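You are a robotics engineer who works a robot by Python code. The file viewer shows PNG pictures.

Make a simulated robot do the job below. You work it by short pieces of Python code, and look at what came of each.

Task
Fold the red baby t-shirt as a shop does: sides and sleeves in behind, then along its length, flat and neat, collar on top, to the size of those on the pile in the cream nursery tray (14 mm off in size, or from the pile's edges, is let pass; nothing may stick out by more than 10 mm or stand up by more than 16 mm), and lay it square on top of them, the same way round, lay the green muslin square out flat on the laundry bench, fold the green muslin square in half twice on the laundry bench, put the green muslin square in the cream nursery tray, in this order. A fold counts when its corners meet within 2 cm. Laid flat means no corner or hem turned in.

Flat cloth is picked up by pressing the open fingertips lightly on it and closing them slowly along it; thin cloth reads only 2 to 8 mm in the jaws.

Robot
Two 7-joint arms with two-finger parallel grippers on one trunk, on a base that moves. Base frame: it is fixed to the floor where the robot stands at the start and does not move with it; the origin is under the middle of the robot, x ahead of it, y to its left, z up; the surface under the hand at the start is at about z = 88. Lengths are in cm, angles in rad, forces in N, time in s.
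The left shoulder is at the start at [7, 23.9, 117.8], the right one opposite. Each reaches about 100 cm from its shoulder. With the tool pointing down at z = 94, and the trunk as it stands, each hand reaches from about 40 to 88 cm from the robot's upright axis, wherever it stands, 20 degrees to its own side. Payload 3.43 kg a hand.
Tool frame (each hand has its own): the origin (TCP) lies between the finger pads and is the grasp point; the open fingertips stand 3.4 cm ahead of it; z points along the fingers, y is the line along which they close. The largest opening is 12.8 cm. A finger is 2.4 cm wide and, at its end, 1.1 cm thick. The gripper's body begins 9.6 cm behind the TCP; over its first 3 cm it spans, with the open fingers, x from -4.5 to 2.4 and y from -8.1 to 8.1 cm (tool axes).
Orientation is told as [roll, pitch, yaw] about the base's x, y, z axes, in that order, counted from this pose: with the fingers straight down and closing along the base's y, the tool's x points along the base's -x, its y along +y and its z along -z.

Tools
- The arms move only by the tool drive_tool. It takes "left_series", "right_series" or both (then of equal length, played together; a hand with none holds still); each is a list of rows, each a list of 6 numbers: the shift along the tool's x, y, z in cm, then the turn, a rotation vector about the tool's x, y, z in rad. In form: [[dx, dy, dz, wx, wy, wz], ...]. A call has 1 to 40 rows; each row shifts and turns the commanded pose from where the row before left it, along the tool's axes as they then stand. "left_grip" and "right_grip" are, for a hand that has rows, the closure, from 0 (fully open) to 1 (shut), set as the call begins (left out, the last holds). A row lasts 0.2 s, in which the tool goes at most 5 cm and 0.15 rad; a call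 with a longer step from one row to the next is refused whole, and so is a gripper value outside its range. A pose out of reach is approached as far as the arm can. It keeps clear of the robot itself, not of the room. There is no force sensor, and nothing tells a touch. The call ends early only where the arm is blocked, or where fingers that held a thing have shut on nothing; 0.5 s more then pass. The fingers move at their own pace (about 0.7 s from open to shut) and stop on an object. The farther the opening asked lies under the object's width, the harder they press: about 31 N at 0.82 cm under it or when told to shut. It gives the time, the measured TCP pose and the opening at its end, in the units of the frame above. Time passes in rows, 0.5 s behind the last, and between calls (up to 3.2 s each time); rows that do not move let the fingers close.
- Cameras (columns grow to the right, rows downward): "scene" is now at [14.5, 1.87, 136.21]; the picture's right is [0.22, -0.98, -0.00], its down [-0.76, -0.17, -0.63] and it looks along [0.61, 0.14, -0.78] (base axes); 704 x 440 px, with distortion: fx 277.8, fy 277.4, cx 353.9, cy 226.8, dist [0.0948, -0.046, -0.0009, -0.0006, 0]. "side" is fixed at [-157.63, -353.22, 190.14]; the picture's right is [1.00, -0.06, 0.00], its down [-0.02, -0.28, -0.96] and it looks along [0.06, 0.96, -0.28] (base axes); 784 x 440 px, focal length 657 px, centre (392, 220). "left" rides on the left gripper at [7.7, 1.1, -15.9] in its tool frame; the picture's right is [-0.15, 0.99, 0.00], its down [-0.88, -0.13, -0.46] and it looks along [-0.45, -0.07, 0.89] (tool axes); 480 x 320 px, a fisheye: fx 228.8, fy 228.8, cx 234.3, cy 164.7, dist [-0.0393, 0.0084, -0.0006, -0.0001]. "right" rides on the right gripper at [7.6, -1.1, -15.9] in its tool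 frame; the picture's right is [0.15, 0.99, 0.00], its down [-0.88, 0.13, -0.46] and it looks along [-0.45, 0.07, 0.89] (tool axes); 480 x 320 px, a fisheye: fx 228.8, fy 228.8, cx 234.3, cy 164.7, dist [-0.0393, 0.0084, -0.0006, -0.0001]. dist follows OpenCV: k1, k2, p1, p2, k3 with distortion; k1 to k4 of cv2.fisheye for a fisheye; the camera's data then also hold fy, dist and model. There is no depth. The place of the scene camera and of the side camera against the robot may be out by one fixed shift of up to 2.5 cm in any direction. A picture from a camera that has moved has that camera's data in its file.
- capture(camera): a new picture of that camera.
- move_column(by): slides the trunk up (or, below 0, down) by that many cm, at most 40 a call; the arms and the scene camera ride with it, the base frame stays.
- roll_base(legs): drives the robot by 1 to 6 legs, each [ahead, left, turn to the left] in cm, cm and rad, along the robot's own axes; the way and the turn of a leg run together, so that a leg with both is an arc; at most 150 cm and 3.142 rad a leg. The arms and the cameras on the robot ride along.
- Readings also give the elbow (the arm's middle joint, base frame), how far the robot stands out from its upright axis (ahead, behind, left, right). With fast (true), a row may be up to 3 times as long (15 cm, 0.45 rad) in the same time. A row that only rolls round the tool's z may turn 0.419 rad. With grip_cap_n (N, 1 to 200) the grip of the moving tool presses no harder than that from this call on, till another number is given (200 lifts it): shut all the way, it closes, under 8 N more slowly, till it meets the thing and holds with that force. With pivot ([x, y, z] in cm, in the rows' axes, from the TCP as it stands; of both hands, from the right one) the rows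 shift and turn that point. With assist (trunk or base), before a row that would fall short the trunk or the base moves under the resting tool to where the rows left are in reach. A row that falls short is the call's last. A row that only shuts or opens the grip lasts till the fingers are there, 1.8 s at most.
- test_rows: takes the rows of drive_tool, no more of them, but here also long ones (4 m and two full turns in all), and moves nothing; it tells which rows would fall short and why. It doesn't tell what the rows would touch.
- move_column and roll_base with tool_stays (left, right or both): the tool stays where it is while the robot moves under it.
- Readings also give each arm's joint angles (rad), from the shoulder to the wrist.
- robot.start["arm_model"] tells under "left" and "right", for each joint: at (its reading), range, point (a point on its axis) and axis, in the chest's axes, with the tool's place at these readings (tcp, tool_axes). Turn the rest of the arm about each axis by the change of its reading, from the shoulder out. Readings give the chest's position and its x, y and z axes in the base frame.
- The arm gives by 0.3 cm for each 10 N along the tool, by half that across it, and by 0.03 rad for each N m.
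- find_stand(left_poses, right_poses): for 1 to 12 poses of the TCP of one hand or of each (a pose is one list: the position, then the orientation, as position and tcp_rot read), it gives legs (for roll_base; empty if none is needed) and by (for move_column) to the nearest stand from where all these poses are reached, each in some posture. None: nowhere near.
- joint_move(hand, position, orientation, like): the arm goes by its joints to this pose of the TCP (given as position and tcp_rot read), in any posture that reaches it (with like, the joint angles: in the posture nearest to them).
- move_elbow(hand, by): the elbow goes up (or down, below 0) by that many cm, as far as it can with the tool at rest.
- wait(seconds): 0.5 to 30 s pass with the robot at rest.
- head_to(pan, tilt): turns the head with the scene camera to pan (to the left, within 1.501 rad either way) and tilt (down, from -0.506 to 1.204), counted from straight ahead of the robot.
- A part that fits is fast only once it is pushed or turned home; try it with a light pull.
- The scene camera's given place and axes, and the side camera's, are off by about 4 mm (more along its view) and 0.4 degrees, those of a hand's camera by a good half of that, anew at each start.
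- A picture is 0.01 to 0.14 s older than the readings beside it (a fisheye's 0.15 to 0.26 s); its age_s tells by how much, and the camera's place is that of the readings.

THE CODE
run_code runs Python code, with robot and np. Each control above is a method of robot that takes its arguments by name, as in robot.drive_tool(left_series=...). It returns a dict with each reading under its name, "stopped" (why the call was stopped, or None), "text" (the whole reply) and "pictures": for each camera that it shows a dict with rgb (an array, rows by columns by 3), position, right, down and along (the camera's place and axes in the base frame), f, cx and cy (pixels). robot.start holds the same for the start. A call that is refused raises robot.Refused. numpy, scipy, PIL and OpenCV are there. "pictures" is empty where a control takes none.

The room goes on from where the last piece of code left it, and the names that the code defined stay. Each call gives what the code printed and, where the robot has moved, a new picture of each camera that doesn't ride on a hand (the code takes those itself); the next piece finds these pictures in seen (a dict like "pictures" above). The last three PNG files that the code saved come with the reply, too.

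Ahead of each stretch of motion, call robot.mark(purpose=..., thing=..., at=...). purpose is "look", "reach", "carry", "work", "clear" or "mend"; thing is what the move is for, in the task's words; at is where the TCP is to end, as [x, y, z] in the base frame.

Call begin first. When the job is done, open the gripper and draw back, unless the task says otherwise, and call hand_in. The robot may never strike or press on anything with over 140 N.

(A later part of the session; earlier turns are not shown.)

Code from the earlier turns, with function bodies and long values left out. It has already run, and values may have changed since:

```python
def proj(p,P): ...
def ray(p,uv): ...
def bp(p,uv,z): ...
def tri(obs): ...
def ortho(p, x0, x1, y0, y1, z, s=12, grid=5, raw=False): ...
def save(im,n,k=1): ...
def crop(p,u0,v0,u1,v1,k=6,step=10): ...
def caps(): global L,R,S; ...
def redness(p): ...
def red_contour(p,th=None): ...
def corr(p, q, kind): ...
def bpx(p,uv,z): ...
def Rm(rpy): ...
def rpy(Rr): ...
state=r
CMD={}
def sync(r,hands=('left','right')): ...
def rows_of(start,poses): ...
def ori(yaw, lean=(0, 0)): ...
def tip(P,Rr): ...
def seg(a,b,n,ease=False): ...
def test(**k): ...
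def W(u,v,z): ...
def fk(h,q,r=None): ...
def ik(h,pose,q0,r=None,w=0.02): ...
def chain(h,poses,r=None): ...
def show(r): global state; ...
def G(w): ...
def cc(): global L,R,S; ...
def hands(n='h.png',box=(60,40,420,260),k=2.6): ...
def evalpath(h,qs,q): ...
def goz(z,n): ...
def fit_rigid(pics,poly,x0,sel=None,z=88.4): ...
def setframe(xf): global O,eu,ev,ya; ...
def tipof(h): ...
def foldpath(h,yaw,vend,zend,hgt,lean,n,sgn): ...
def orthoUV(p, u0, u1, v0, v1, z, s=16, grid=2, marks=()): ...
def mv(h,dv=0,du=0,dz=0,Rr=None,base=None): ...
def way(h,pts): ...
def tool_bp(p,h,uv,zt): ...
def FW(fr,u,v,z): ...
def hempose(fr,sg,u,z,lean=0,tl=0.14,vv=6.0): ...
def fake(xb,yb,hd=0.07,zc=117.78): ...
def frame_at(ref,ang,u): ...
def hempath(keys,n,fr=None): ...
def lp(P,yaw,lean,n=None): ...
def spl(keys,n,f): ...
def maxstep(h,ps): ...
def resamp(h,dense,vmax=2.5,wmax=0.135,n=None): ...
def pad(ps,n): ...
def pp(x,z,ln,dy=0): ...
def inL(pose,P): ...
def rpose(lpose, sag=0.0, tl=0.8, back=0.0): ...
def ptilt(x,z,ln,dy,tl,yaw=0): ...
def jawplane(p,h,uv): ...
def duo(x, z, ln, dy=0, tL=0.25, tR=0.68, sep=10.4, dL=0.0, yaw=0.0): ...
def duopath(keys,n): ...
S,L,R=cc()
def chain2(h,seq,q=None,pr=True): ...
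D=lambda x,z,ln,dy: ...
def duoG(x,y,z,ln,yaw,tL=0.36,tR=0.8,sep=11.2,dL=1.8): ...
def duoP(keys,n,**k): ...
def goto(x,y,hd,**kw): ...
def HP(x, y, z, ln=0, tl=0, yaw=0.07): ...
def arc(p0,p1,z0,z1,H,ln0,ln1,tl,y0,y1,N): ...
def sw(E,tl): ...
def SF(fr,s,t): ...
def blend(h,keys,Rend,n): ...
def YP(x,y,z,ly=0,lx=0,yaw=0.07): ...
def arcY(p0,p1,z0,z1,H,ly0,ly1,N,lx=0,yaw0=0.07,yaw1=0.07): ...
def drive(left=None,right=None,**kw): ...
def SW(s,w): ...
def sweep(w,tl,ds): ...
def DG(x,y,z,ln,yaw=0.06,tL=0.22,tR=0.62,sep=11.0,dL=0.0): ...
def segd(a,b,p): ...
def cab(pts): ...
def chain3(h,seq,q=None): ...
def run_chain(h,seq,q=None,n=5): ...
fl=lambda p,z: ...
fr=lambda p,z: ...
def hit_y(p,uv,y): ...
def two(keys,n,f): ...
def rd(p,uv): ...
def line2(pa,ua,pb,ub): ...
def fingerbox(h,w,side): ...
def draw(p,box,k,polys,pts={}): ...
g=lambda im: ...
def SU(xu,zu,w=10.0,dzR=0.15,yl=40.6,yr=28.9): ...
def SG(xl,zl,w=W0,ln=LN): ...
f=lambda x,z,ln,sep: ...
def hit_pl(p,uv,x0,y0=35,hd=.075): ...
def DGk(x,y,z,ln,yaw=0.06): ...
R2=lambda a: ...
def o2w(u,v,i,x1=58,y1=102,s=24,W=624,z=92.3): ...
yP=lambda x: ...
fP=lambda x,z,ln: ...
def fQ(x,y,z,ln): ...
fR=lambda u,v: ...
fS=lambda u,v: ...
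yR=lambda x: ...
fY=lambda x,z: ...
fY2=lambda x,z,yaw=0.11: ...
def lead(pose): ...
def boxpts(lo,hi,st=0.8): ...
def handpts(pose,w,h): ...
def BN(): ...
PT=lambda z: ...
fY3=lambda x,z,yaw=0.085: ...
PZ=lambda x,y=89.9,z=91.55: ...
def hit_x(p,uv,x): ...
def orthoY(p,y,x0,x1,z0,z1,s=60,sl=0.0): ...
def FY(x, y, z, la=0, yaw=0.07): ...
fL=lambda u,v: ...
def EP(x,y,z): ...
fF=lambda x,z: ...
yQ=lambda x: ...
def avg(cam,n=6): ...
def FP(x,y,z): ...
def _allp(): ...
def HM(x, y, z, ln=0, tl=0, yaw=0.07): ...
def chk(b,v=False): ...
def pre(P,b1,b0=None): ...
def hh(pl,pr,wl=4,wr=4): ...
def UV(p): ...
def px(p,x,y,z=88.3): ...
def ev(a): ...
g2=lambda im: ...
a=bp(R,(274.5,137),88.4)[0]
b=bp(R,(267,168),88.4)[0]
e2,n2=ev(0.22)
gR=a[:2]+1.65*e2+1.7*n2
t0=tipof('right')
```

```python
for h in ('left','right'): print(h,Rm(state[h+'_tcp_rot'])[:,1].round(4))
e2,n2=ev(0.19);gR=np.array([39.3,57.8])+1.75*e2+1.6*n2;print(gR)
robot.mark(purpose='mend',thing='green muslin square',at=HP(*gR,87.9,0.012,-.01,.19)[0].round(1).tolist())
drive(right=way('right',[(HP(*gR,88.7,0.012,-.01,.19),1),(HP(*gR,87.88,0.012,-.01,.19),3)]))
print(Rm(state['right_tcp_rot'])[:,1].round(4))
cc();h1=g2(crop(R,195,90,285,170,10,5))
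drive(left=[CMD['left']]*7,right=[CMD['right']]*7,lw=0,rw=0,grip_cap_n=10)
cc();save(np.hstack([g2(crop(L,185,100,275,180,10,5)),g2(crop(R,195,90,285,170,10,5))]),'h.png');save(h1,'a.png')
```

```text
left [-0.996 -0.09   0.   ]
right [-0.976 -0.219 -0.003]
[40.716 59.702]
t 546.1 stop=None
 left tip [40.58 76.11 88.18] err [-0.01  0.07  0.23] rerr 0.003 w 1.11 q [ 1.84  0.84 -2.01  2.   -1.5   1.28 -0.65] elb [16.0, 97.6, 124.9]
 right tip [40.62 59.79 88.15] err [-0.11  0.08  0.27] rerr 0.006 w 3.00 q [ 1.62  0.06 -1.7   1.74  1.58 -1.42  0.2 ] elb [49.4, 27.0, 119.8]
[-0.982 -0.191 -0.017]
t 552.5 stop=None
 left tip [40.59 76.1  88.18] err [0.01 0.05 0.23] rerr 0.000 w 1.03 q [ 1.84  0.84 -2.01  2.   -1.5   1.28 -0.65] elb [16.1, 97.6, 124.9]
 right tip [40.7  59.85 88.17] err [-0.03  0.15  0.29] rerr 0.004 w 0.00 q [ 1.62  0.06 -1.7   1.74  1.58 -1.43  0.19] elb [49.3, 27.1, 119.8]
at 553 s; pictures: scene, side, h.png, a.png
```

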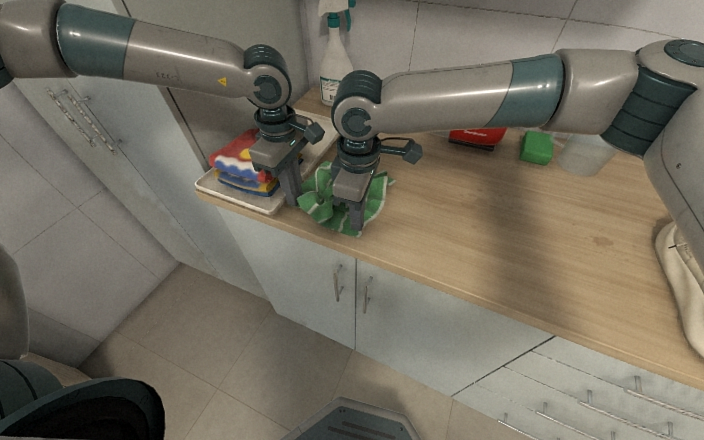

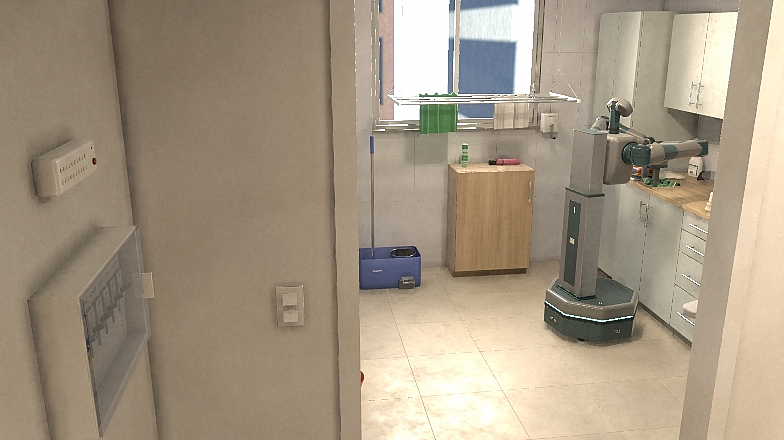

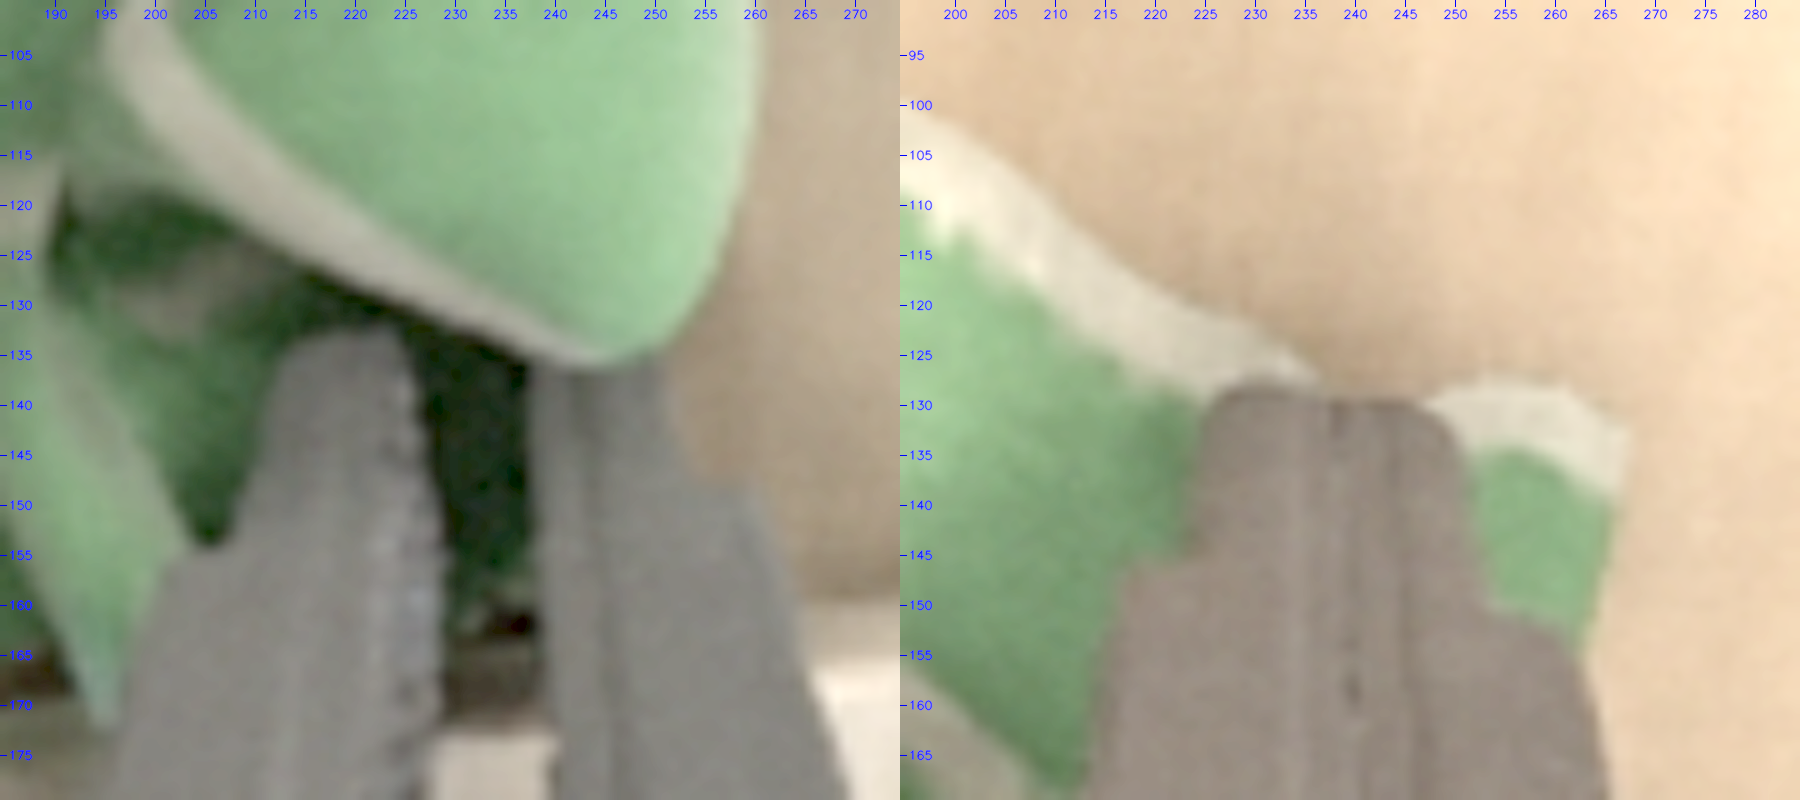

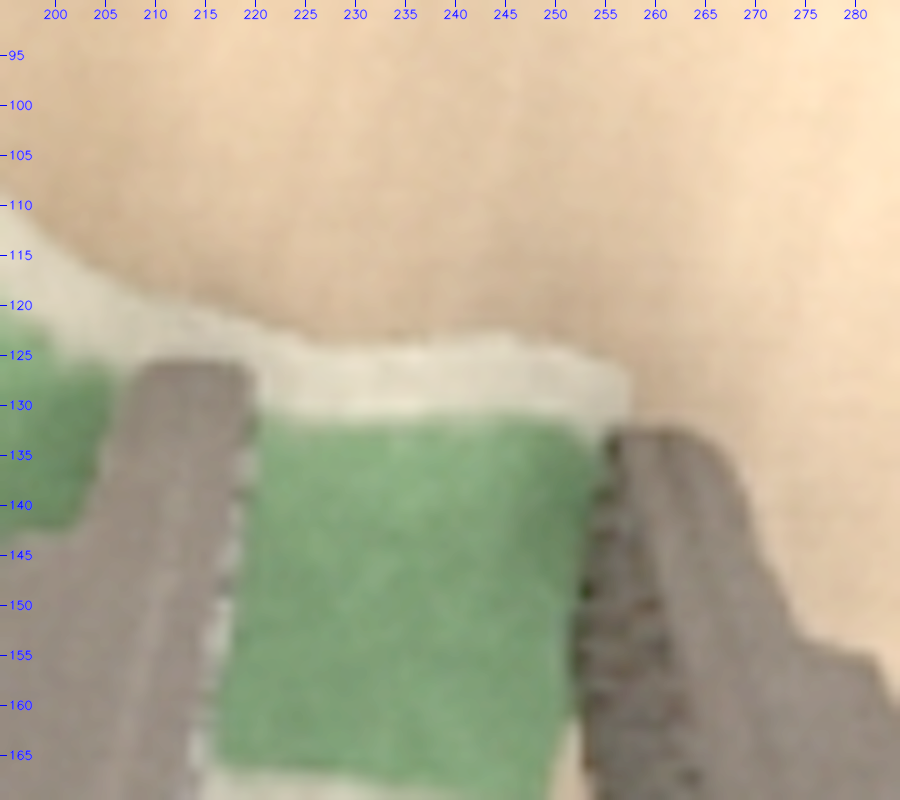

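```python
a=bp(R,(267.3,133),88.3)[0];print(a)
e2,n2=ev(0.15);gR=np.array([38.0,57.8])+2.8*e2+1.6*n2
robot.mark(purpose='mend',thing='green muslin square',at=HP(*gR,88,0,0,.15)[0].round(1).tolist())
t0=tipof('right')
drive(right=way('right',[(HP(t0[0],t0[1],89.4,0,-.01,.19),2)]),quiet=True)
drive(right=way('right',[(HP(*gR,89.8,0,-.01,.15),3)]),rw=4.6,grip_cap_n=200)
cc();R['rgb']=avg('right');save(g2(crop(R,165,70,305,200,8,5)),'h.png');save(g(ortho(R,35,50,54,70,88.3,s=55,grid=1)),'a.png');save(g(crop(S,265,150,405,245,9)),'b.png')
```

```text
[38.52 57.99 88.3 ]
t 555.3 stop=None
 left tip [40.6  76.1  88.18] err [0.02 0.05 0.23] rerr 0.000 w 1.03 q [ 1.84  0.84 -2.01  2.   -1.5   1.28 -0.65] elb [16.1, 97.6, 124.9]
 right tip [40.51 59.95 89.78] err [-0.02  0.15 -0.02] rerr 0.003 w 4.62 q [ 1.64  0.06 -1.68  1.73  1.62 -1.45  0.22] elb [49.3, 27.1, 120.61]
at 555 s; pictures: scene, side, h.png, a.png, b.png
```

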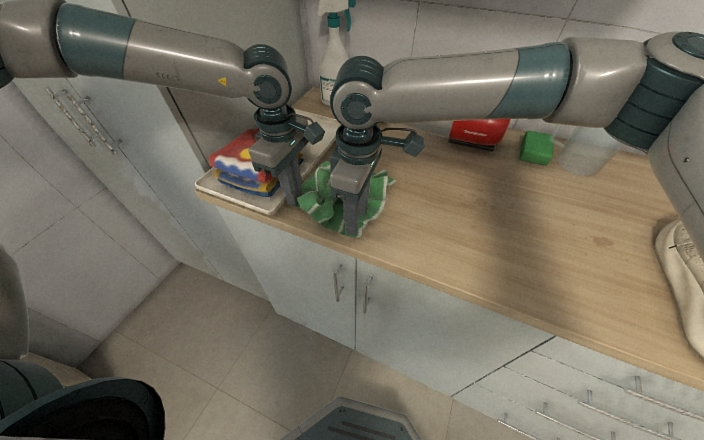

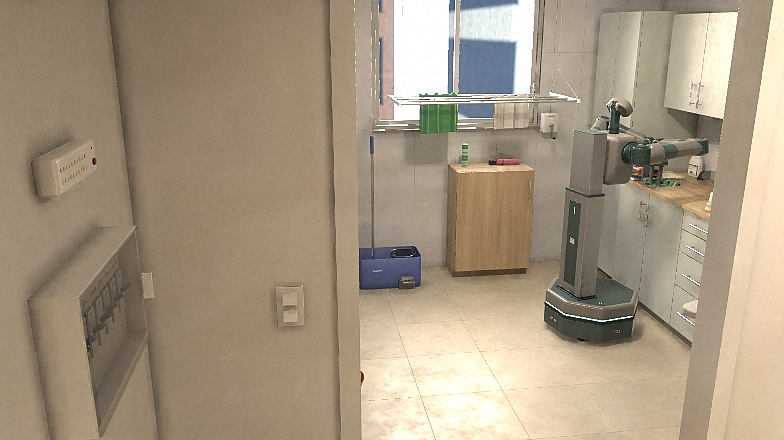

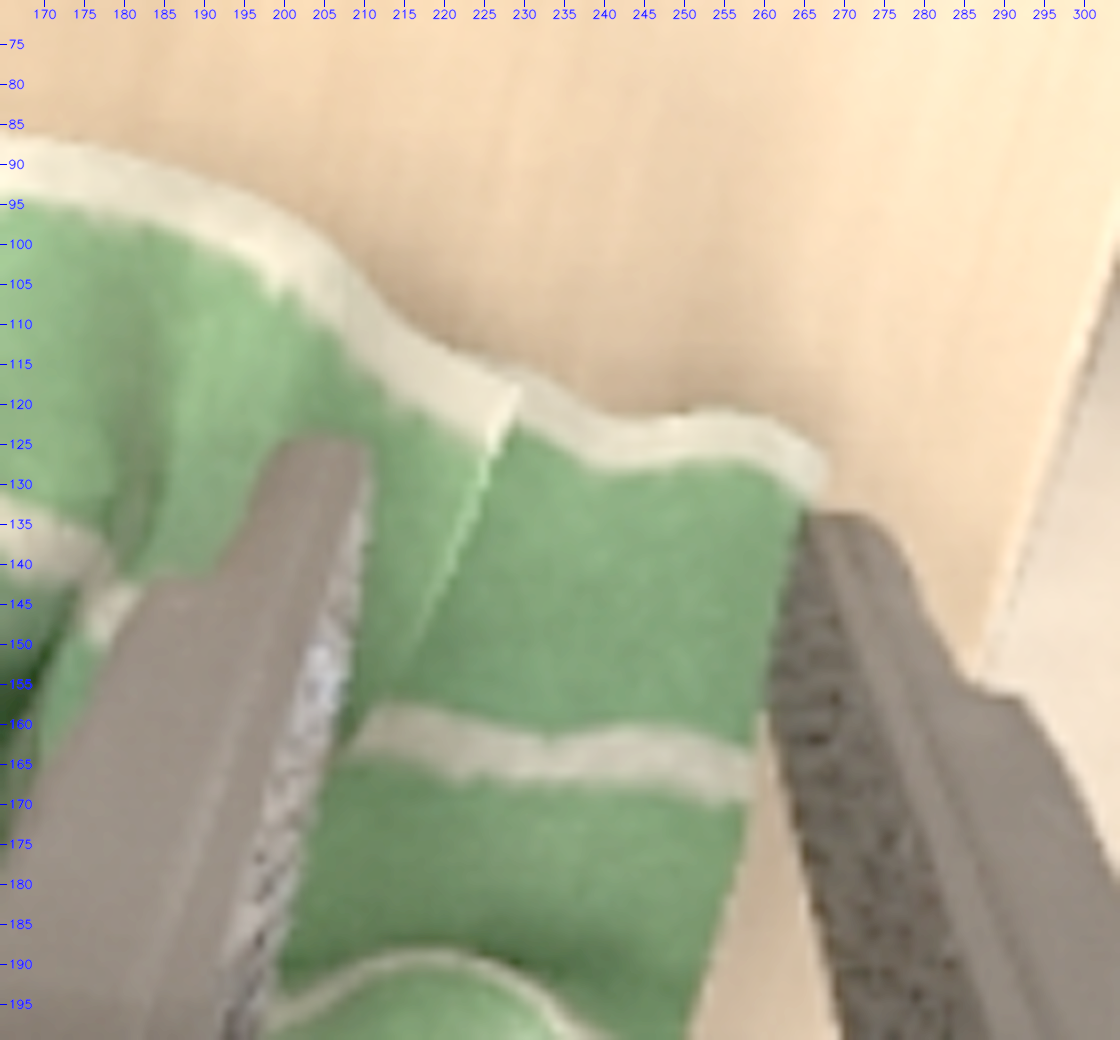

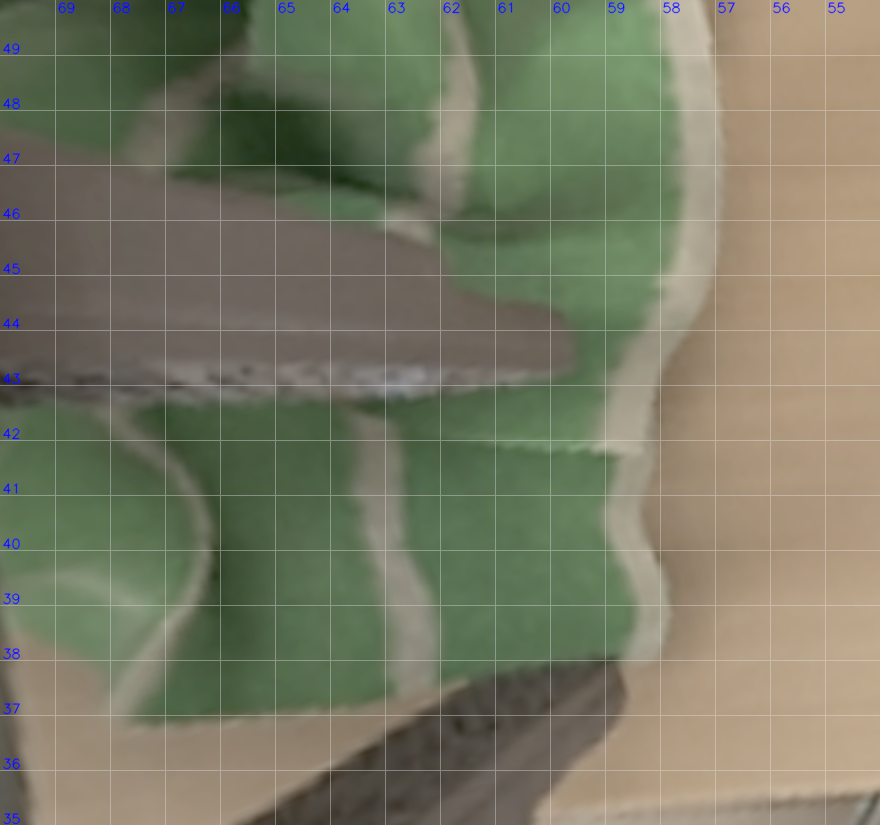

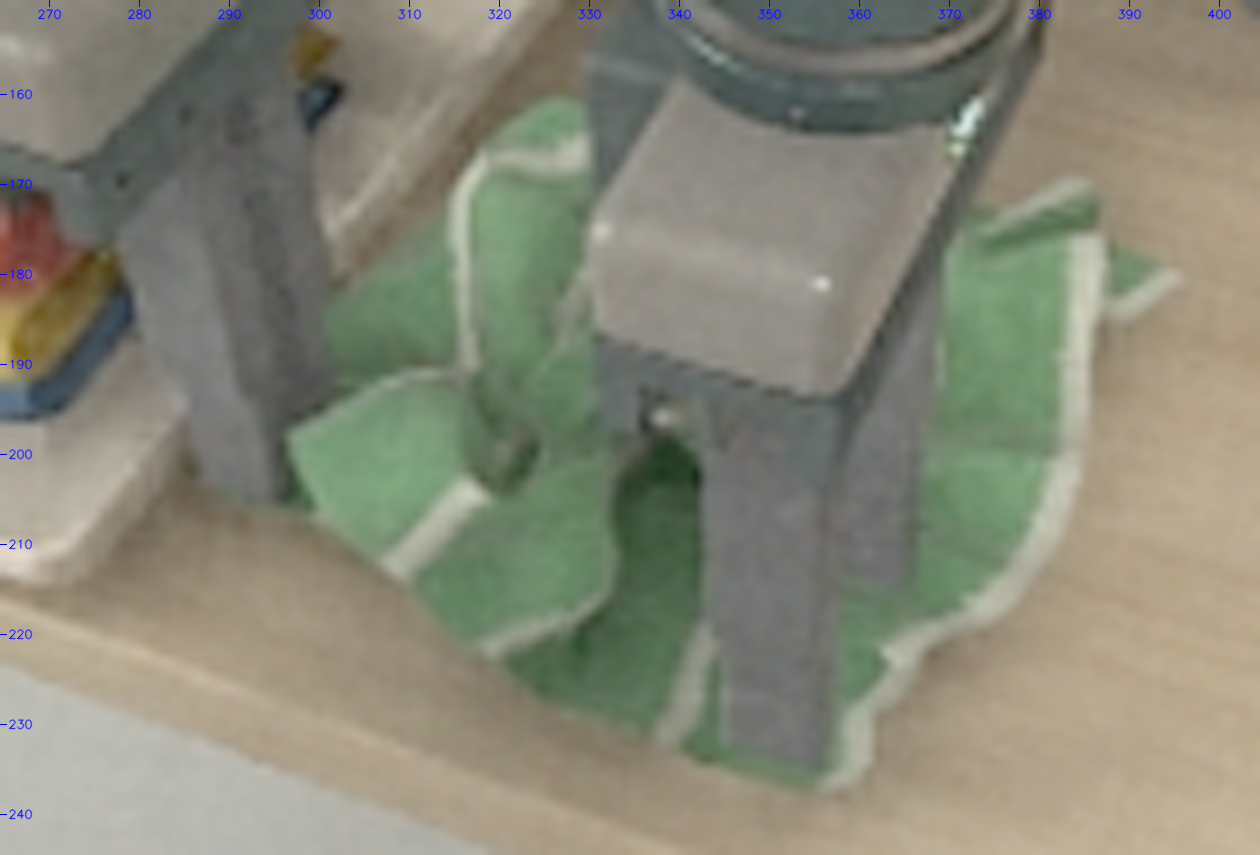

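```python
gR=gR+0.25*e2-0.1*n2
robot.mark(purpose='mend',thing='green muslin square',at=HP(*gR,87.9,0.006,0,.15)[0].round(1).tolist())
drive(right=way('right',[(HP(*gR,88.7,0.006,0,.15),2),(HP(*gR,87.88,0.006,0,.15),2)]))
cc();h1=g2(crop(R,185,90,295,180,8,5))
drive(right=[CMD['right']]*4,rw=2.6,grip_cap_n=7)
cc();save(np.hstack([h1,g2(crop(R,185,90,295,180,8,5))]),'h.png')
```

```text
t 556.4 stop=None
 left tip [40.59 76.09 88.18] err [-0.    0.04  0.23] rerr 0.002 w 1.03 q [ 1.84  0.84 -2.02  2.   -1.51  1.28 -0.65] elb [16.1, 97.6, 125.0]
 right tip [40.74 59.92 88.12] err [-0.05  0.17  0.24] rerr 0.003 w 4.62 q [ 1.62  0.05 -1.71  1.72  1.6  -1.43  0.22] elb [49.3, 27.3, 120.0]
t 558.8 stop=None
 left tip [40.59 76.1  88.18] err [0.01 0.05 0.23] rerr 0.000 w 1.03 q [ 1.84  0.84 -2.02  2.   -1.51  1.28 -0.65] elb [16.1, 97.6, 125.0]
 right tip [40.75 59.92 88.13] err [-0.05  0.17  0.25] rerr 0.004 w 2.43 q [ 1.62  0.05 -1.71  1.72  1.59 -1.43  0.22] elb [49.2, 27.4, 120.0]
at 559 s; pictures: scene, side, h.png
```

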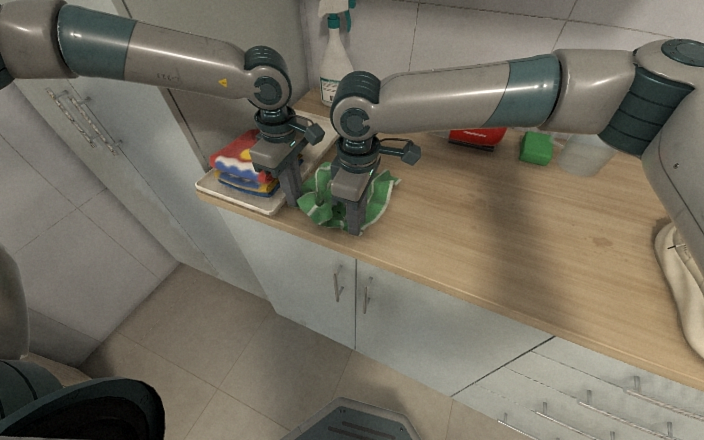

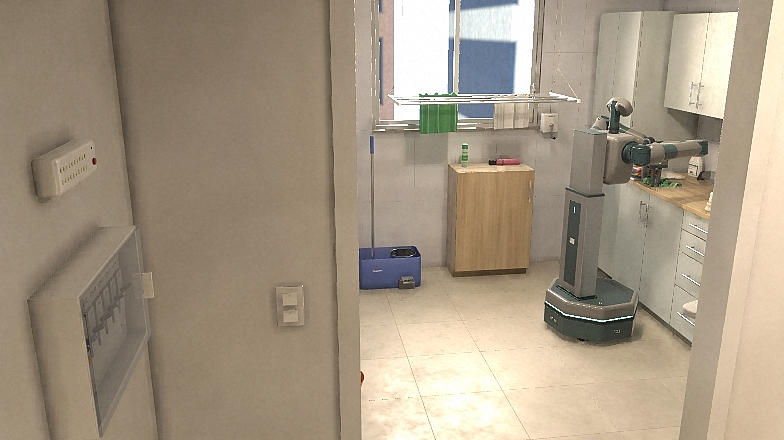

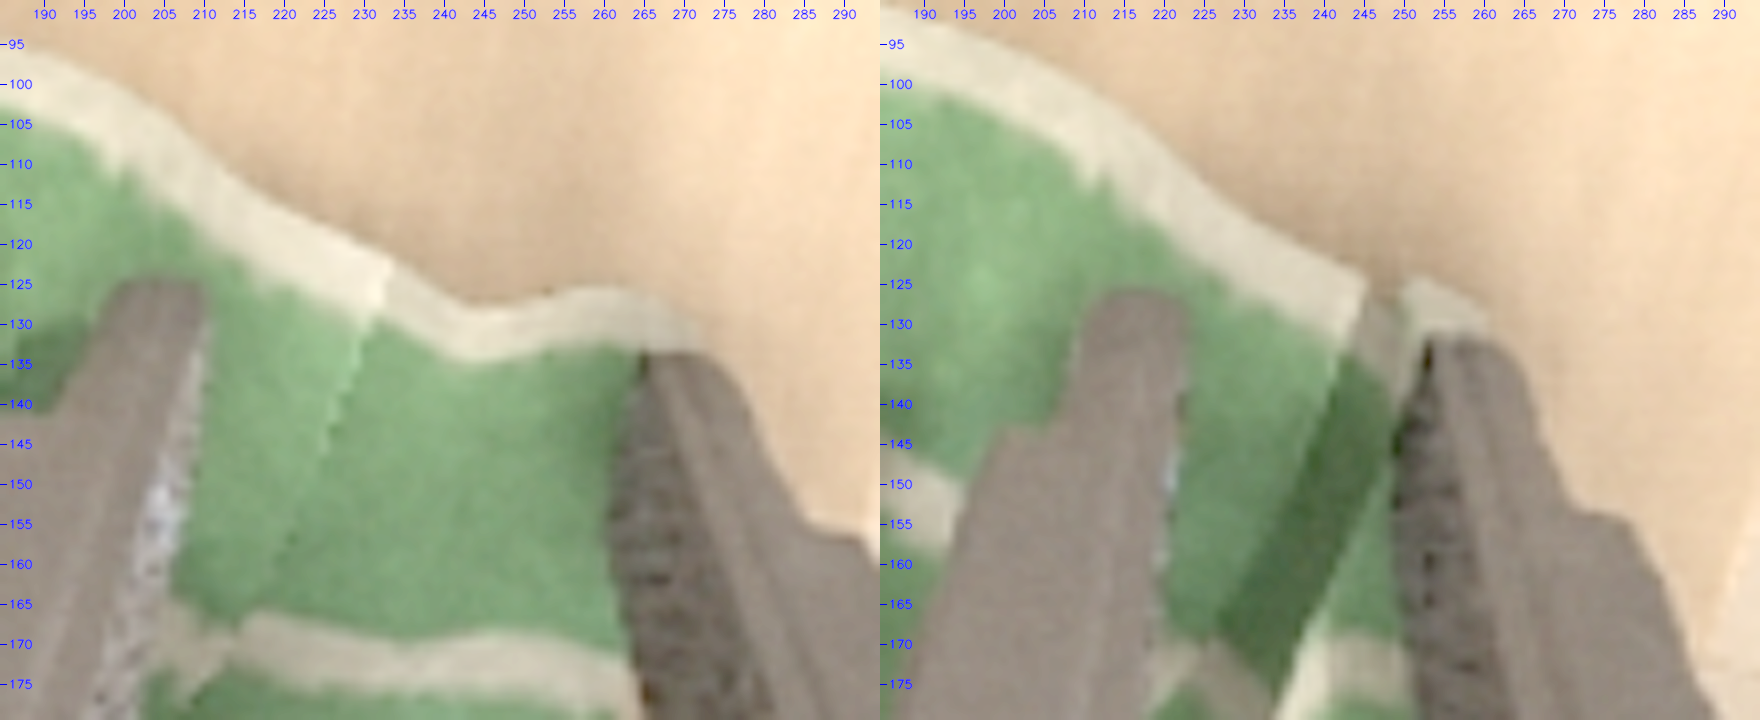

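```python
drive(right=[CMD['right']]*3,rw=0,grip_cap_n=7)
cc();h1=np.hstack([g2(crop(L,175,90,285,180,8,5)),g2(crop(R,185,90,295,180,8,5))])
a=tipof('left');b=tipof('right')
robot.mark(purpose='work',thing='green muslin square',at=HP(a[0],a[1]-1,91.5)[0].round(1).tolist())
pl=way('left',[(HP(a[0],a[1],88.3,0,0,.09),3),(HP(a[0]+.5,a[1]-1.2,91.5,0,0,.09),3)])
pr=way('right',[(HP(b[0],b[1],88.3,0,0,.15),3),(HP(b[0]+1,b[1]-3.0,91.5,0,-.03,.12),3)])
drive(left=pl,right=pr,lw=0,rw=0,grip_cap_n=14)
cc();save(np.vstack([h1,np.hstack([g2(crop(L,175,90,285,180,8,5)),g2(crop(R,185,90,295,180,8,5))])]),'h.png');save(g(crop(S,265,140,425,245,8)),'a.png')
```

```text
t 560.4 stop=None
 left tip [40.59 76.1  88.18] err [0.01 0.05 0.23] rerr 0.000 w 1.03 q [ 1.84  0.84 -2.02  2.   -1.51  1.28 -0.65] elb [16.1, 97.6, 125.0]
 right tip [40.76 59.92 88.15] err [-0.04  0.17  0.27] rerr 0.004 w 1.32 q [ 1.63  0.05 -1.71  1.72  1.59 -1.43  0.23] elb [49.2, 27.4, 120.0]
t 562.5 stop=None
 left tip [41.08 74.89 91.55] err [0.01 0.03 0.05] rerr 0.004 w 0.16 q [ 1.88  0.81 -1.98  2.   -1.45  1.33 -0.63] elb [16.61, 96.9, 126.6]
 right tip [41.77 56.88 91.43] err [-0.03  0.16 -0.07] rerr 0.007 w 0.29 q [ 1.66  0.14 -1.66  1.81  1.63 -1.45  0.25] elb [50.2, 23.4, 121.8]
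at 562 s; pictures: scene, side, h.png, a.png
```

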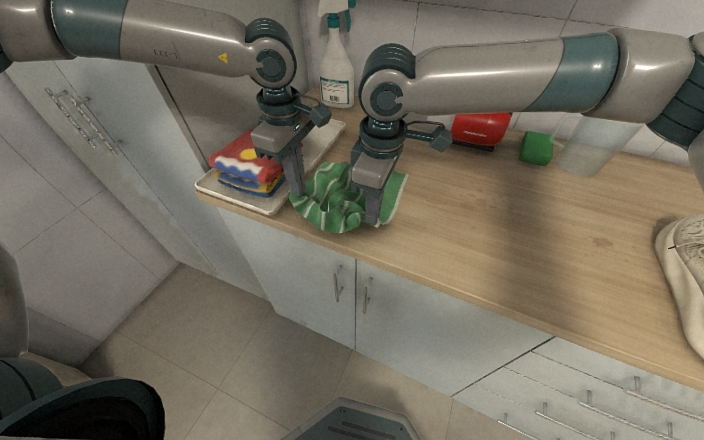

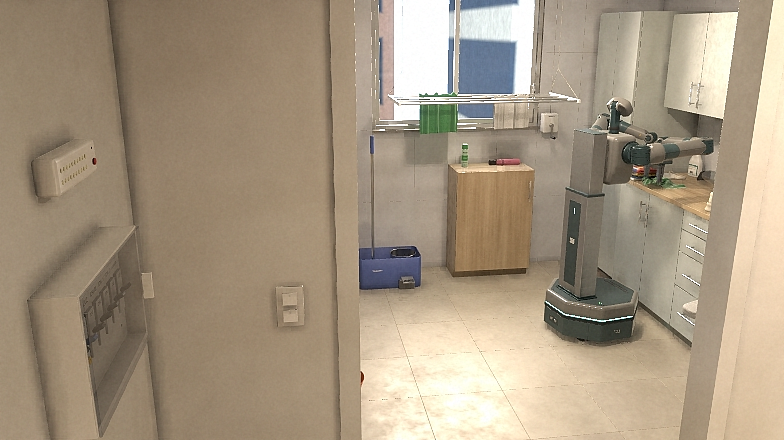

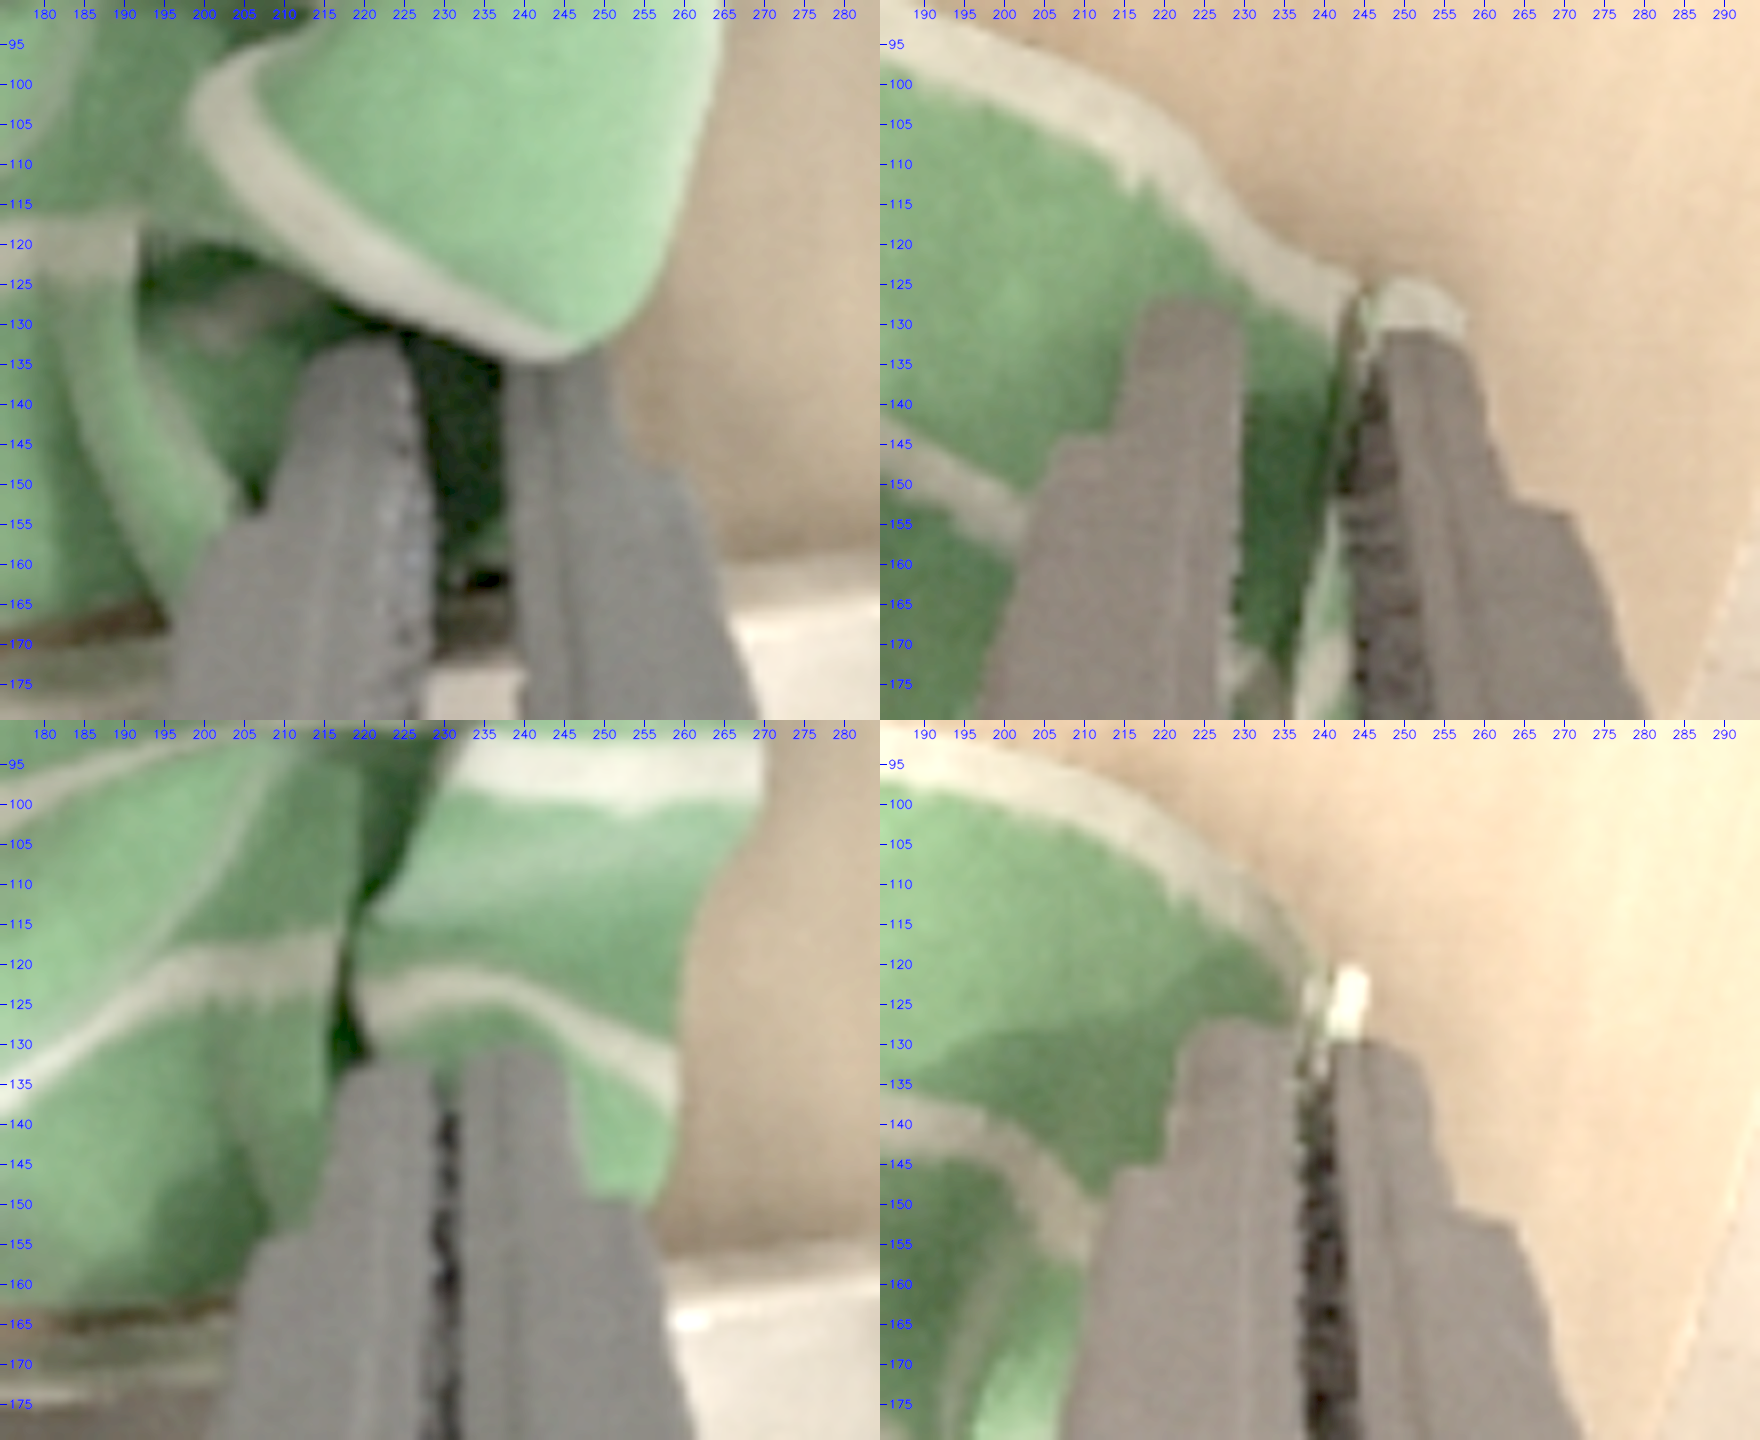

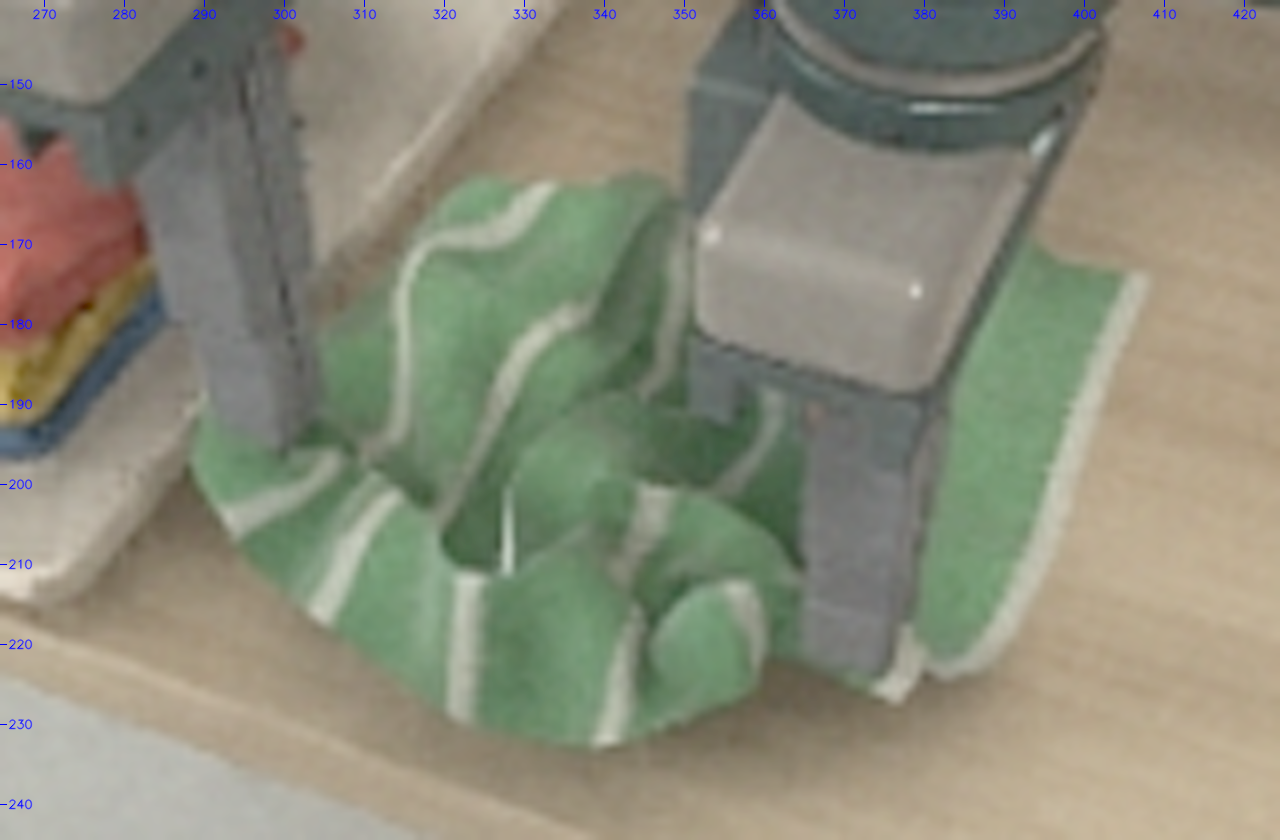

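```python
def MG(x,y,z,ln,sep,yaw=0.07,dz=0):
    e_,n_=ev(yaw);c=np.array([x,y])
    return HP(*(c+sep/2*n_),z+dz/2,ln,0,yaw),HP(*(c-sep/2*n_),z-dz/2,ln,0,yaw)
a=tipof('left');b=tipof('right');c=(a+b)/2;print(c,np.linalg.norm(a-b))
keys=[[c[0],c[1],c[2],0,18.0,0.06],[45,60,99,.15,21.5,.07],[52,54.5,108,.45,23.2,.07],[60,51.5,114.5,.75,23.8,.07],[66,51,116.5,.9,24,.07]]
pl,pr=two(keys,18,MG)
t=test(left=pl,right=pr)
P=np.vstack([handpts(p,0,h) for p,h in ((pl[-1],'left'),(pr[-1],'right'))]);print(P[P[:,0]>58][:,2].max(),P[:,2].max())
robot.mark(purpose='work',thing='green muslin square',at=pl[-1][0].round(1).tolist())
drive(left=pl,right=pr)
cc();hands('h.png',(0,0,480,320),2);save(g(crop(S,280,60,500,240,6)),'a.png')
```

```text
[41.436 65.792 91.5  ] 18.120021352720318
every row is in reach
132.79070746031323 139.54352409702253
t 567.3 stop=None
 left tip [ 65.11  63.05 116.48] err [-0.05  0.09 -0.02] rerr 0.004 w 0.16 q [ 2.07  0.53 -1.81  1.89 -2.04  1.12 -0.23] elb [23.0, 88.3, 135.6]
 right tip [ 66.82  39.14 116.47] err [-0.02  0.11 -0.03] rerr 0.003 w 0.29 q [ 2.05  0.58 -1.73  2.05  1.07 -1.56  0.09] elb [46.2, 3.7, 134.9]
at 568 s; pictures: scene, side, h.png, a.png
```

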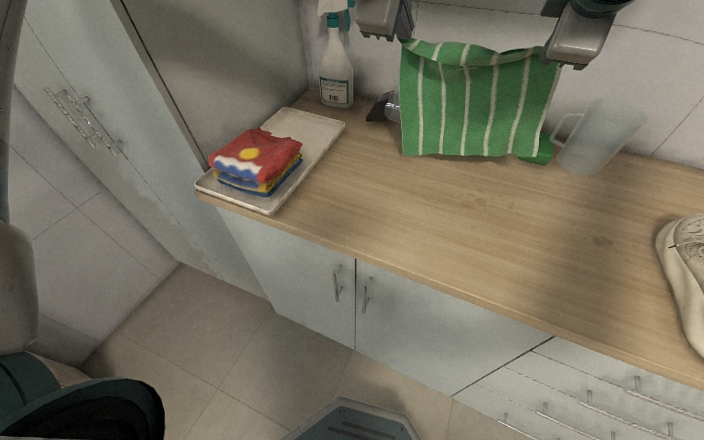

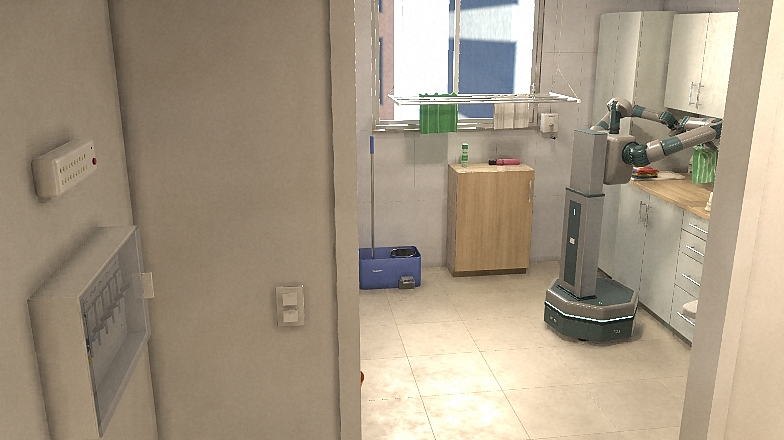

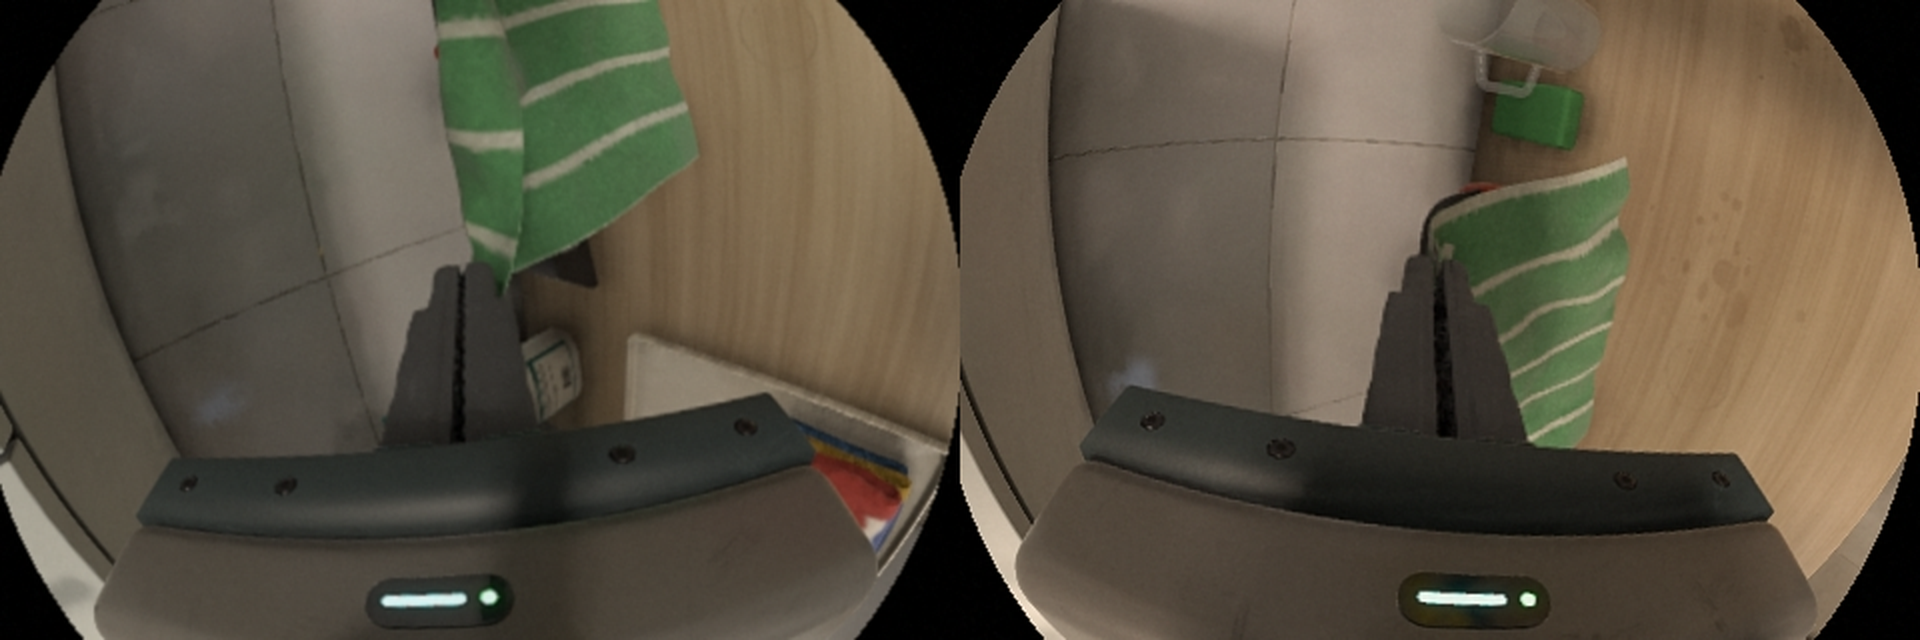

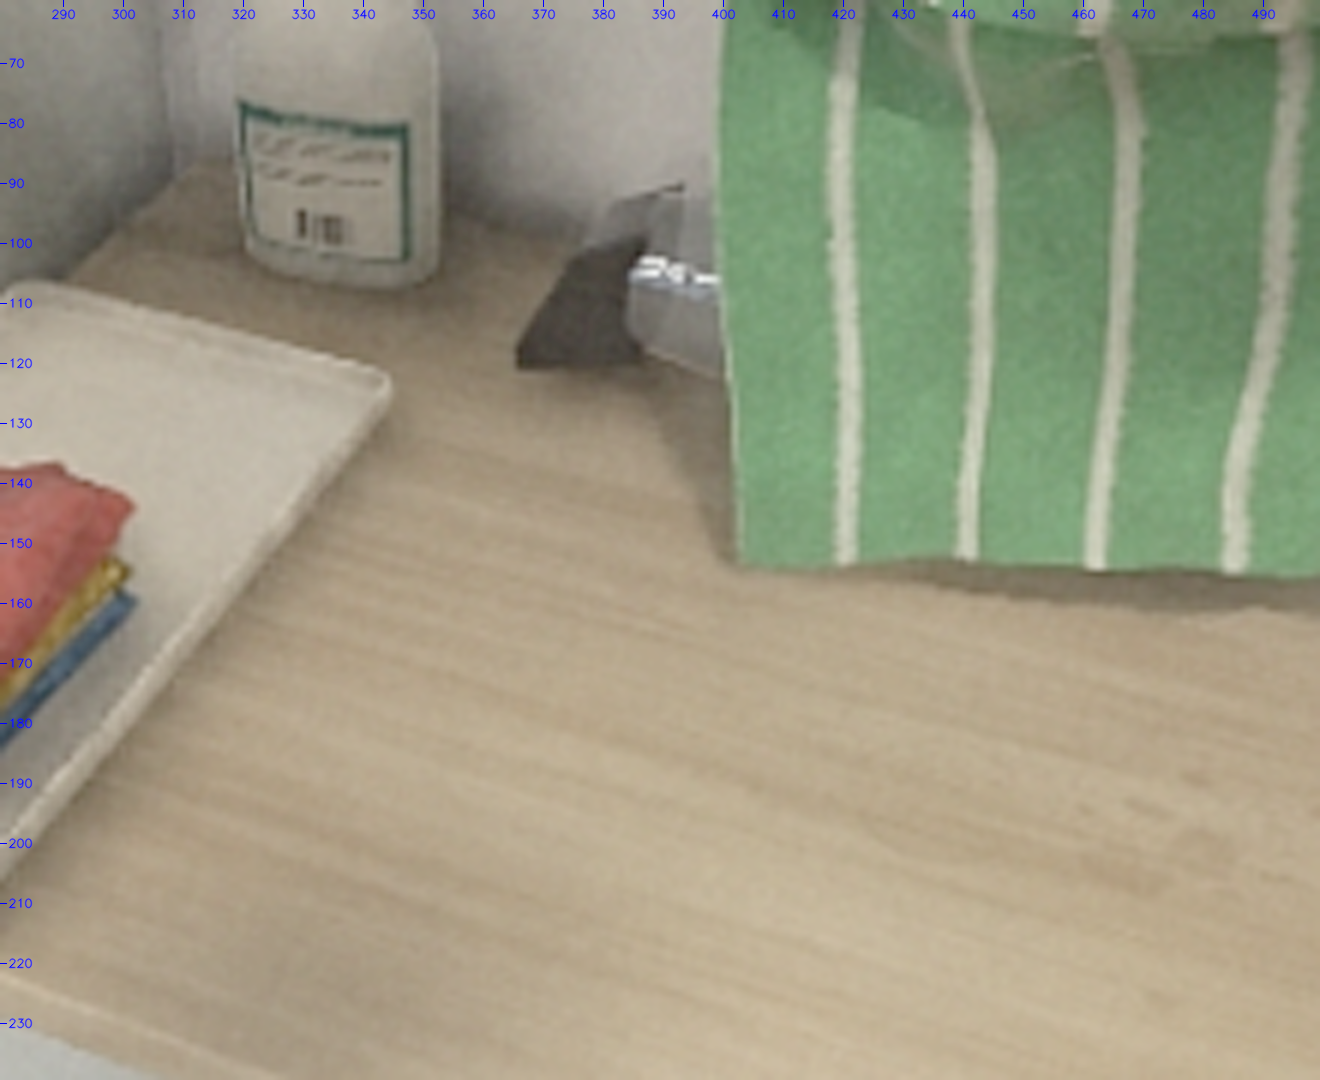

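```python
S['rgb']=avg('scene');save(g(crop(S,385,20,580,175,8)),'a.png')
print('BL',tri([(S,(402.8,154)),(L,(349,78.5))]));print('BR',tri([(S,(536,156.5)),(R,(333,79.5))]))
save(np.hstack([g2(crop(L,195,60,295,170,8,5)),g2(crop(R,195,70,295,180,8,5))]),'h.png')
```

```text
BL (array([65.79, 59.83, 90.25]), [array([-1. , -0.2]), array([-0.3, -1.5])])
BR (array([69.91, 31.86, 96.58]), [array([-0.3, -0.2]), array([ 0.2, -0.3])])
at 568 s; pictures: a.png, h.png
```

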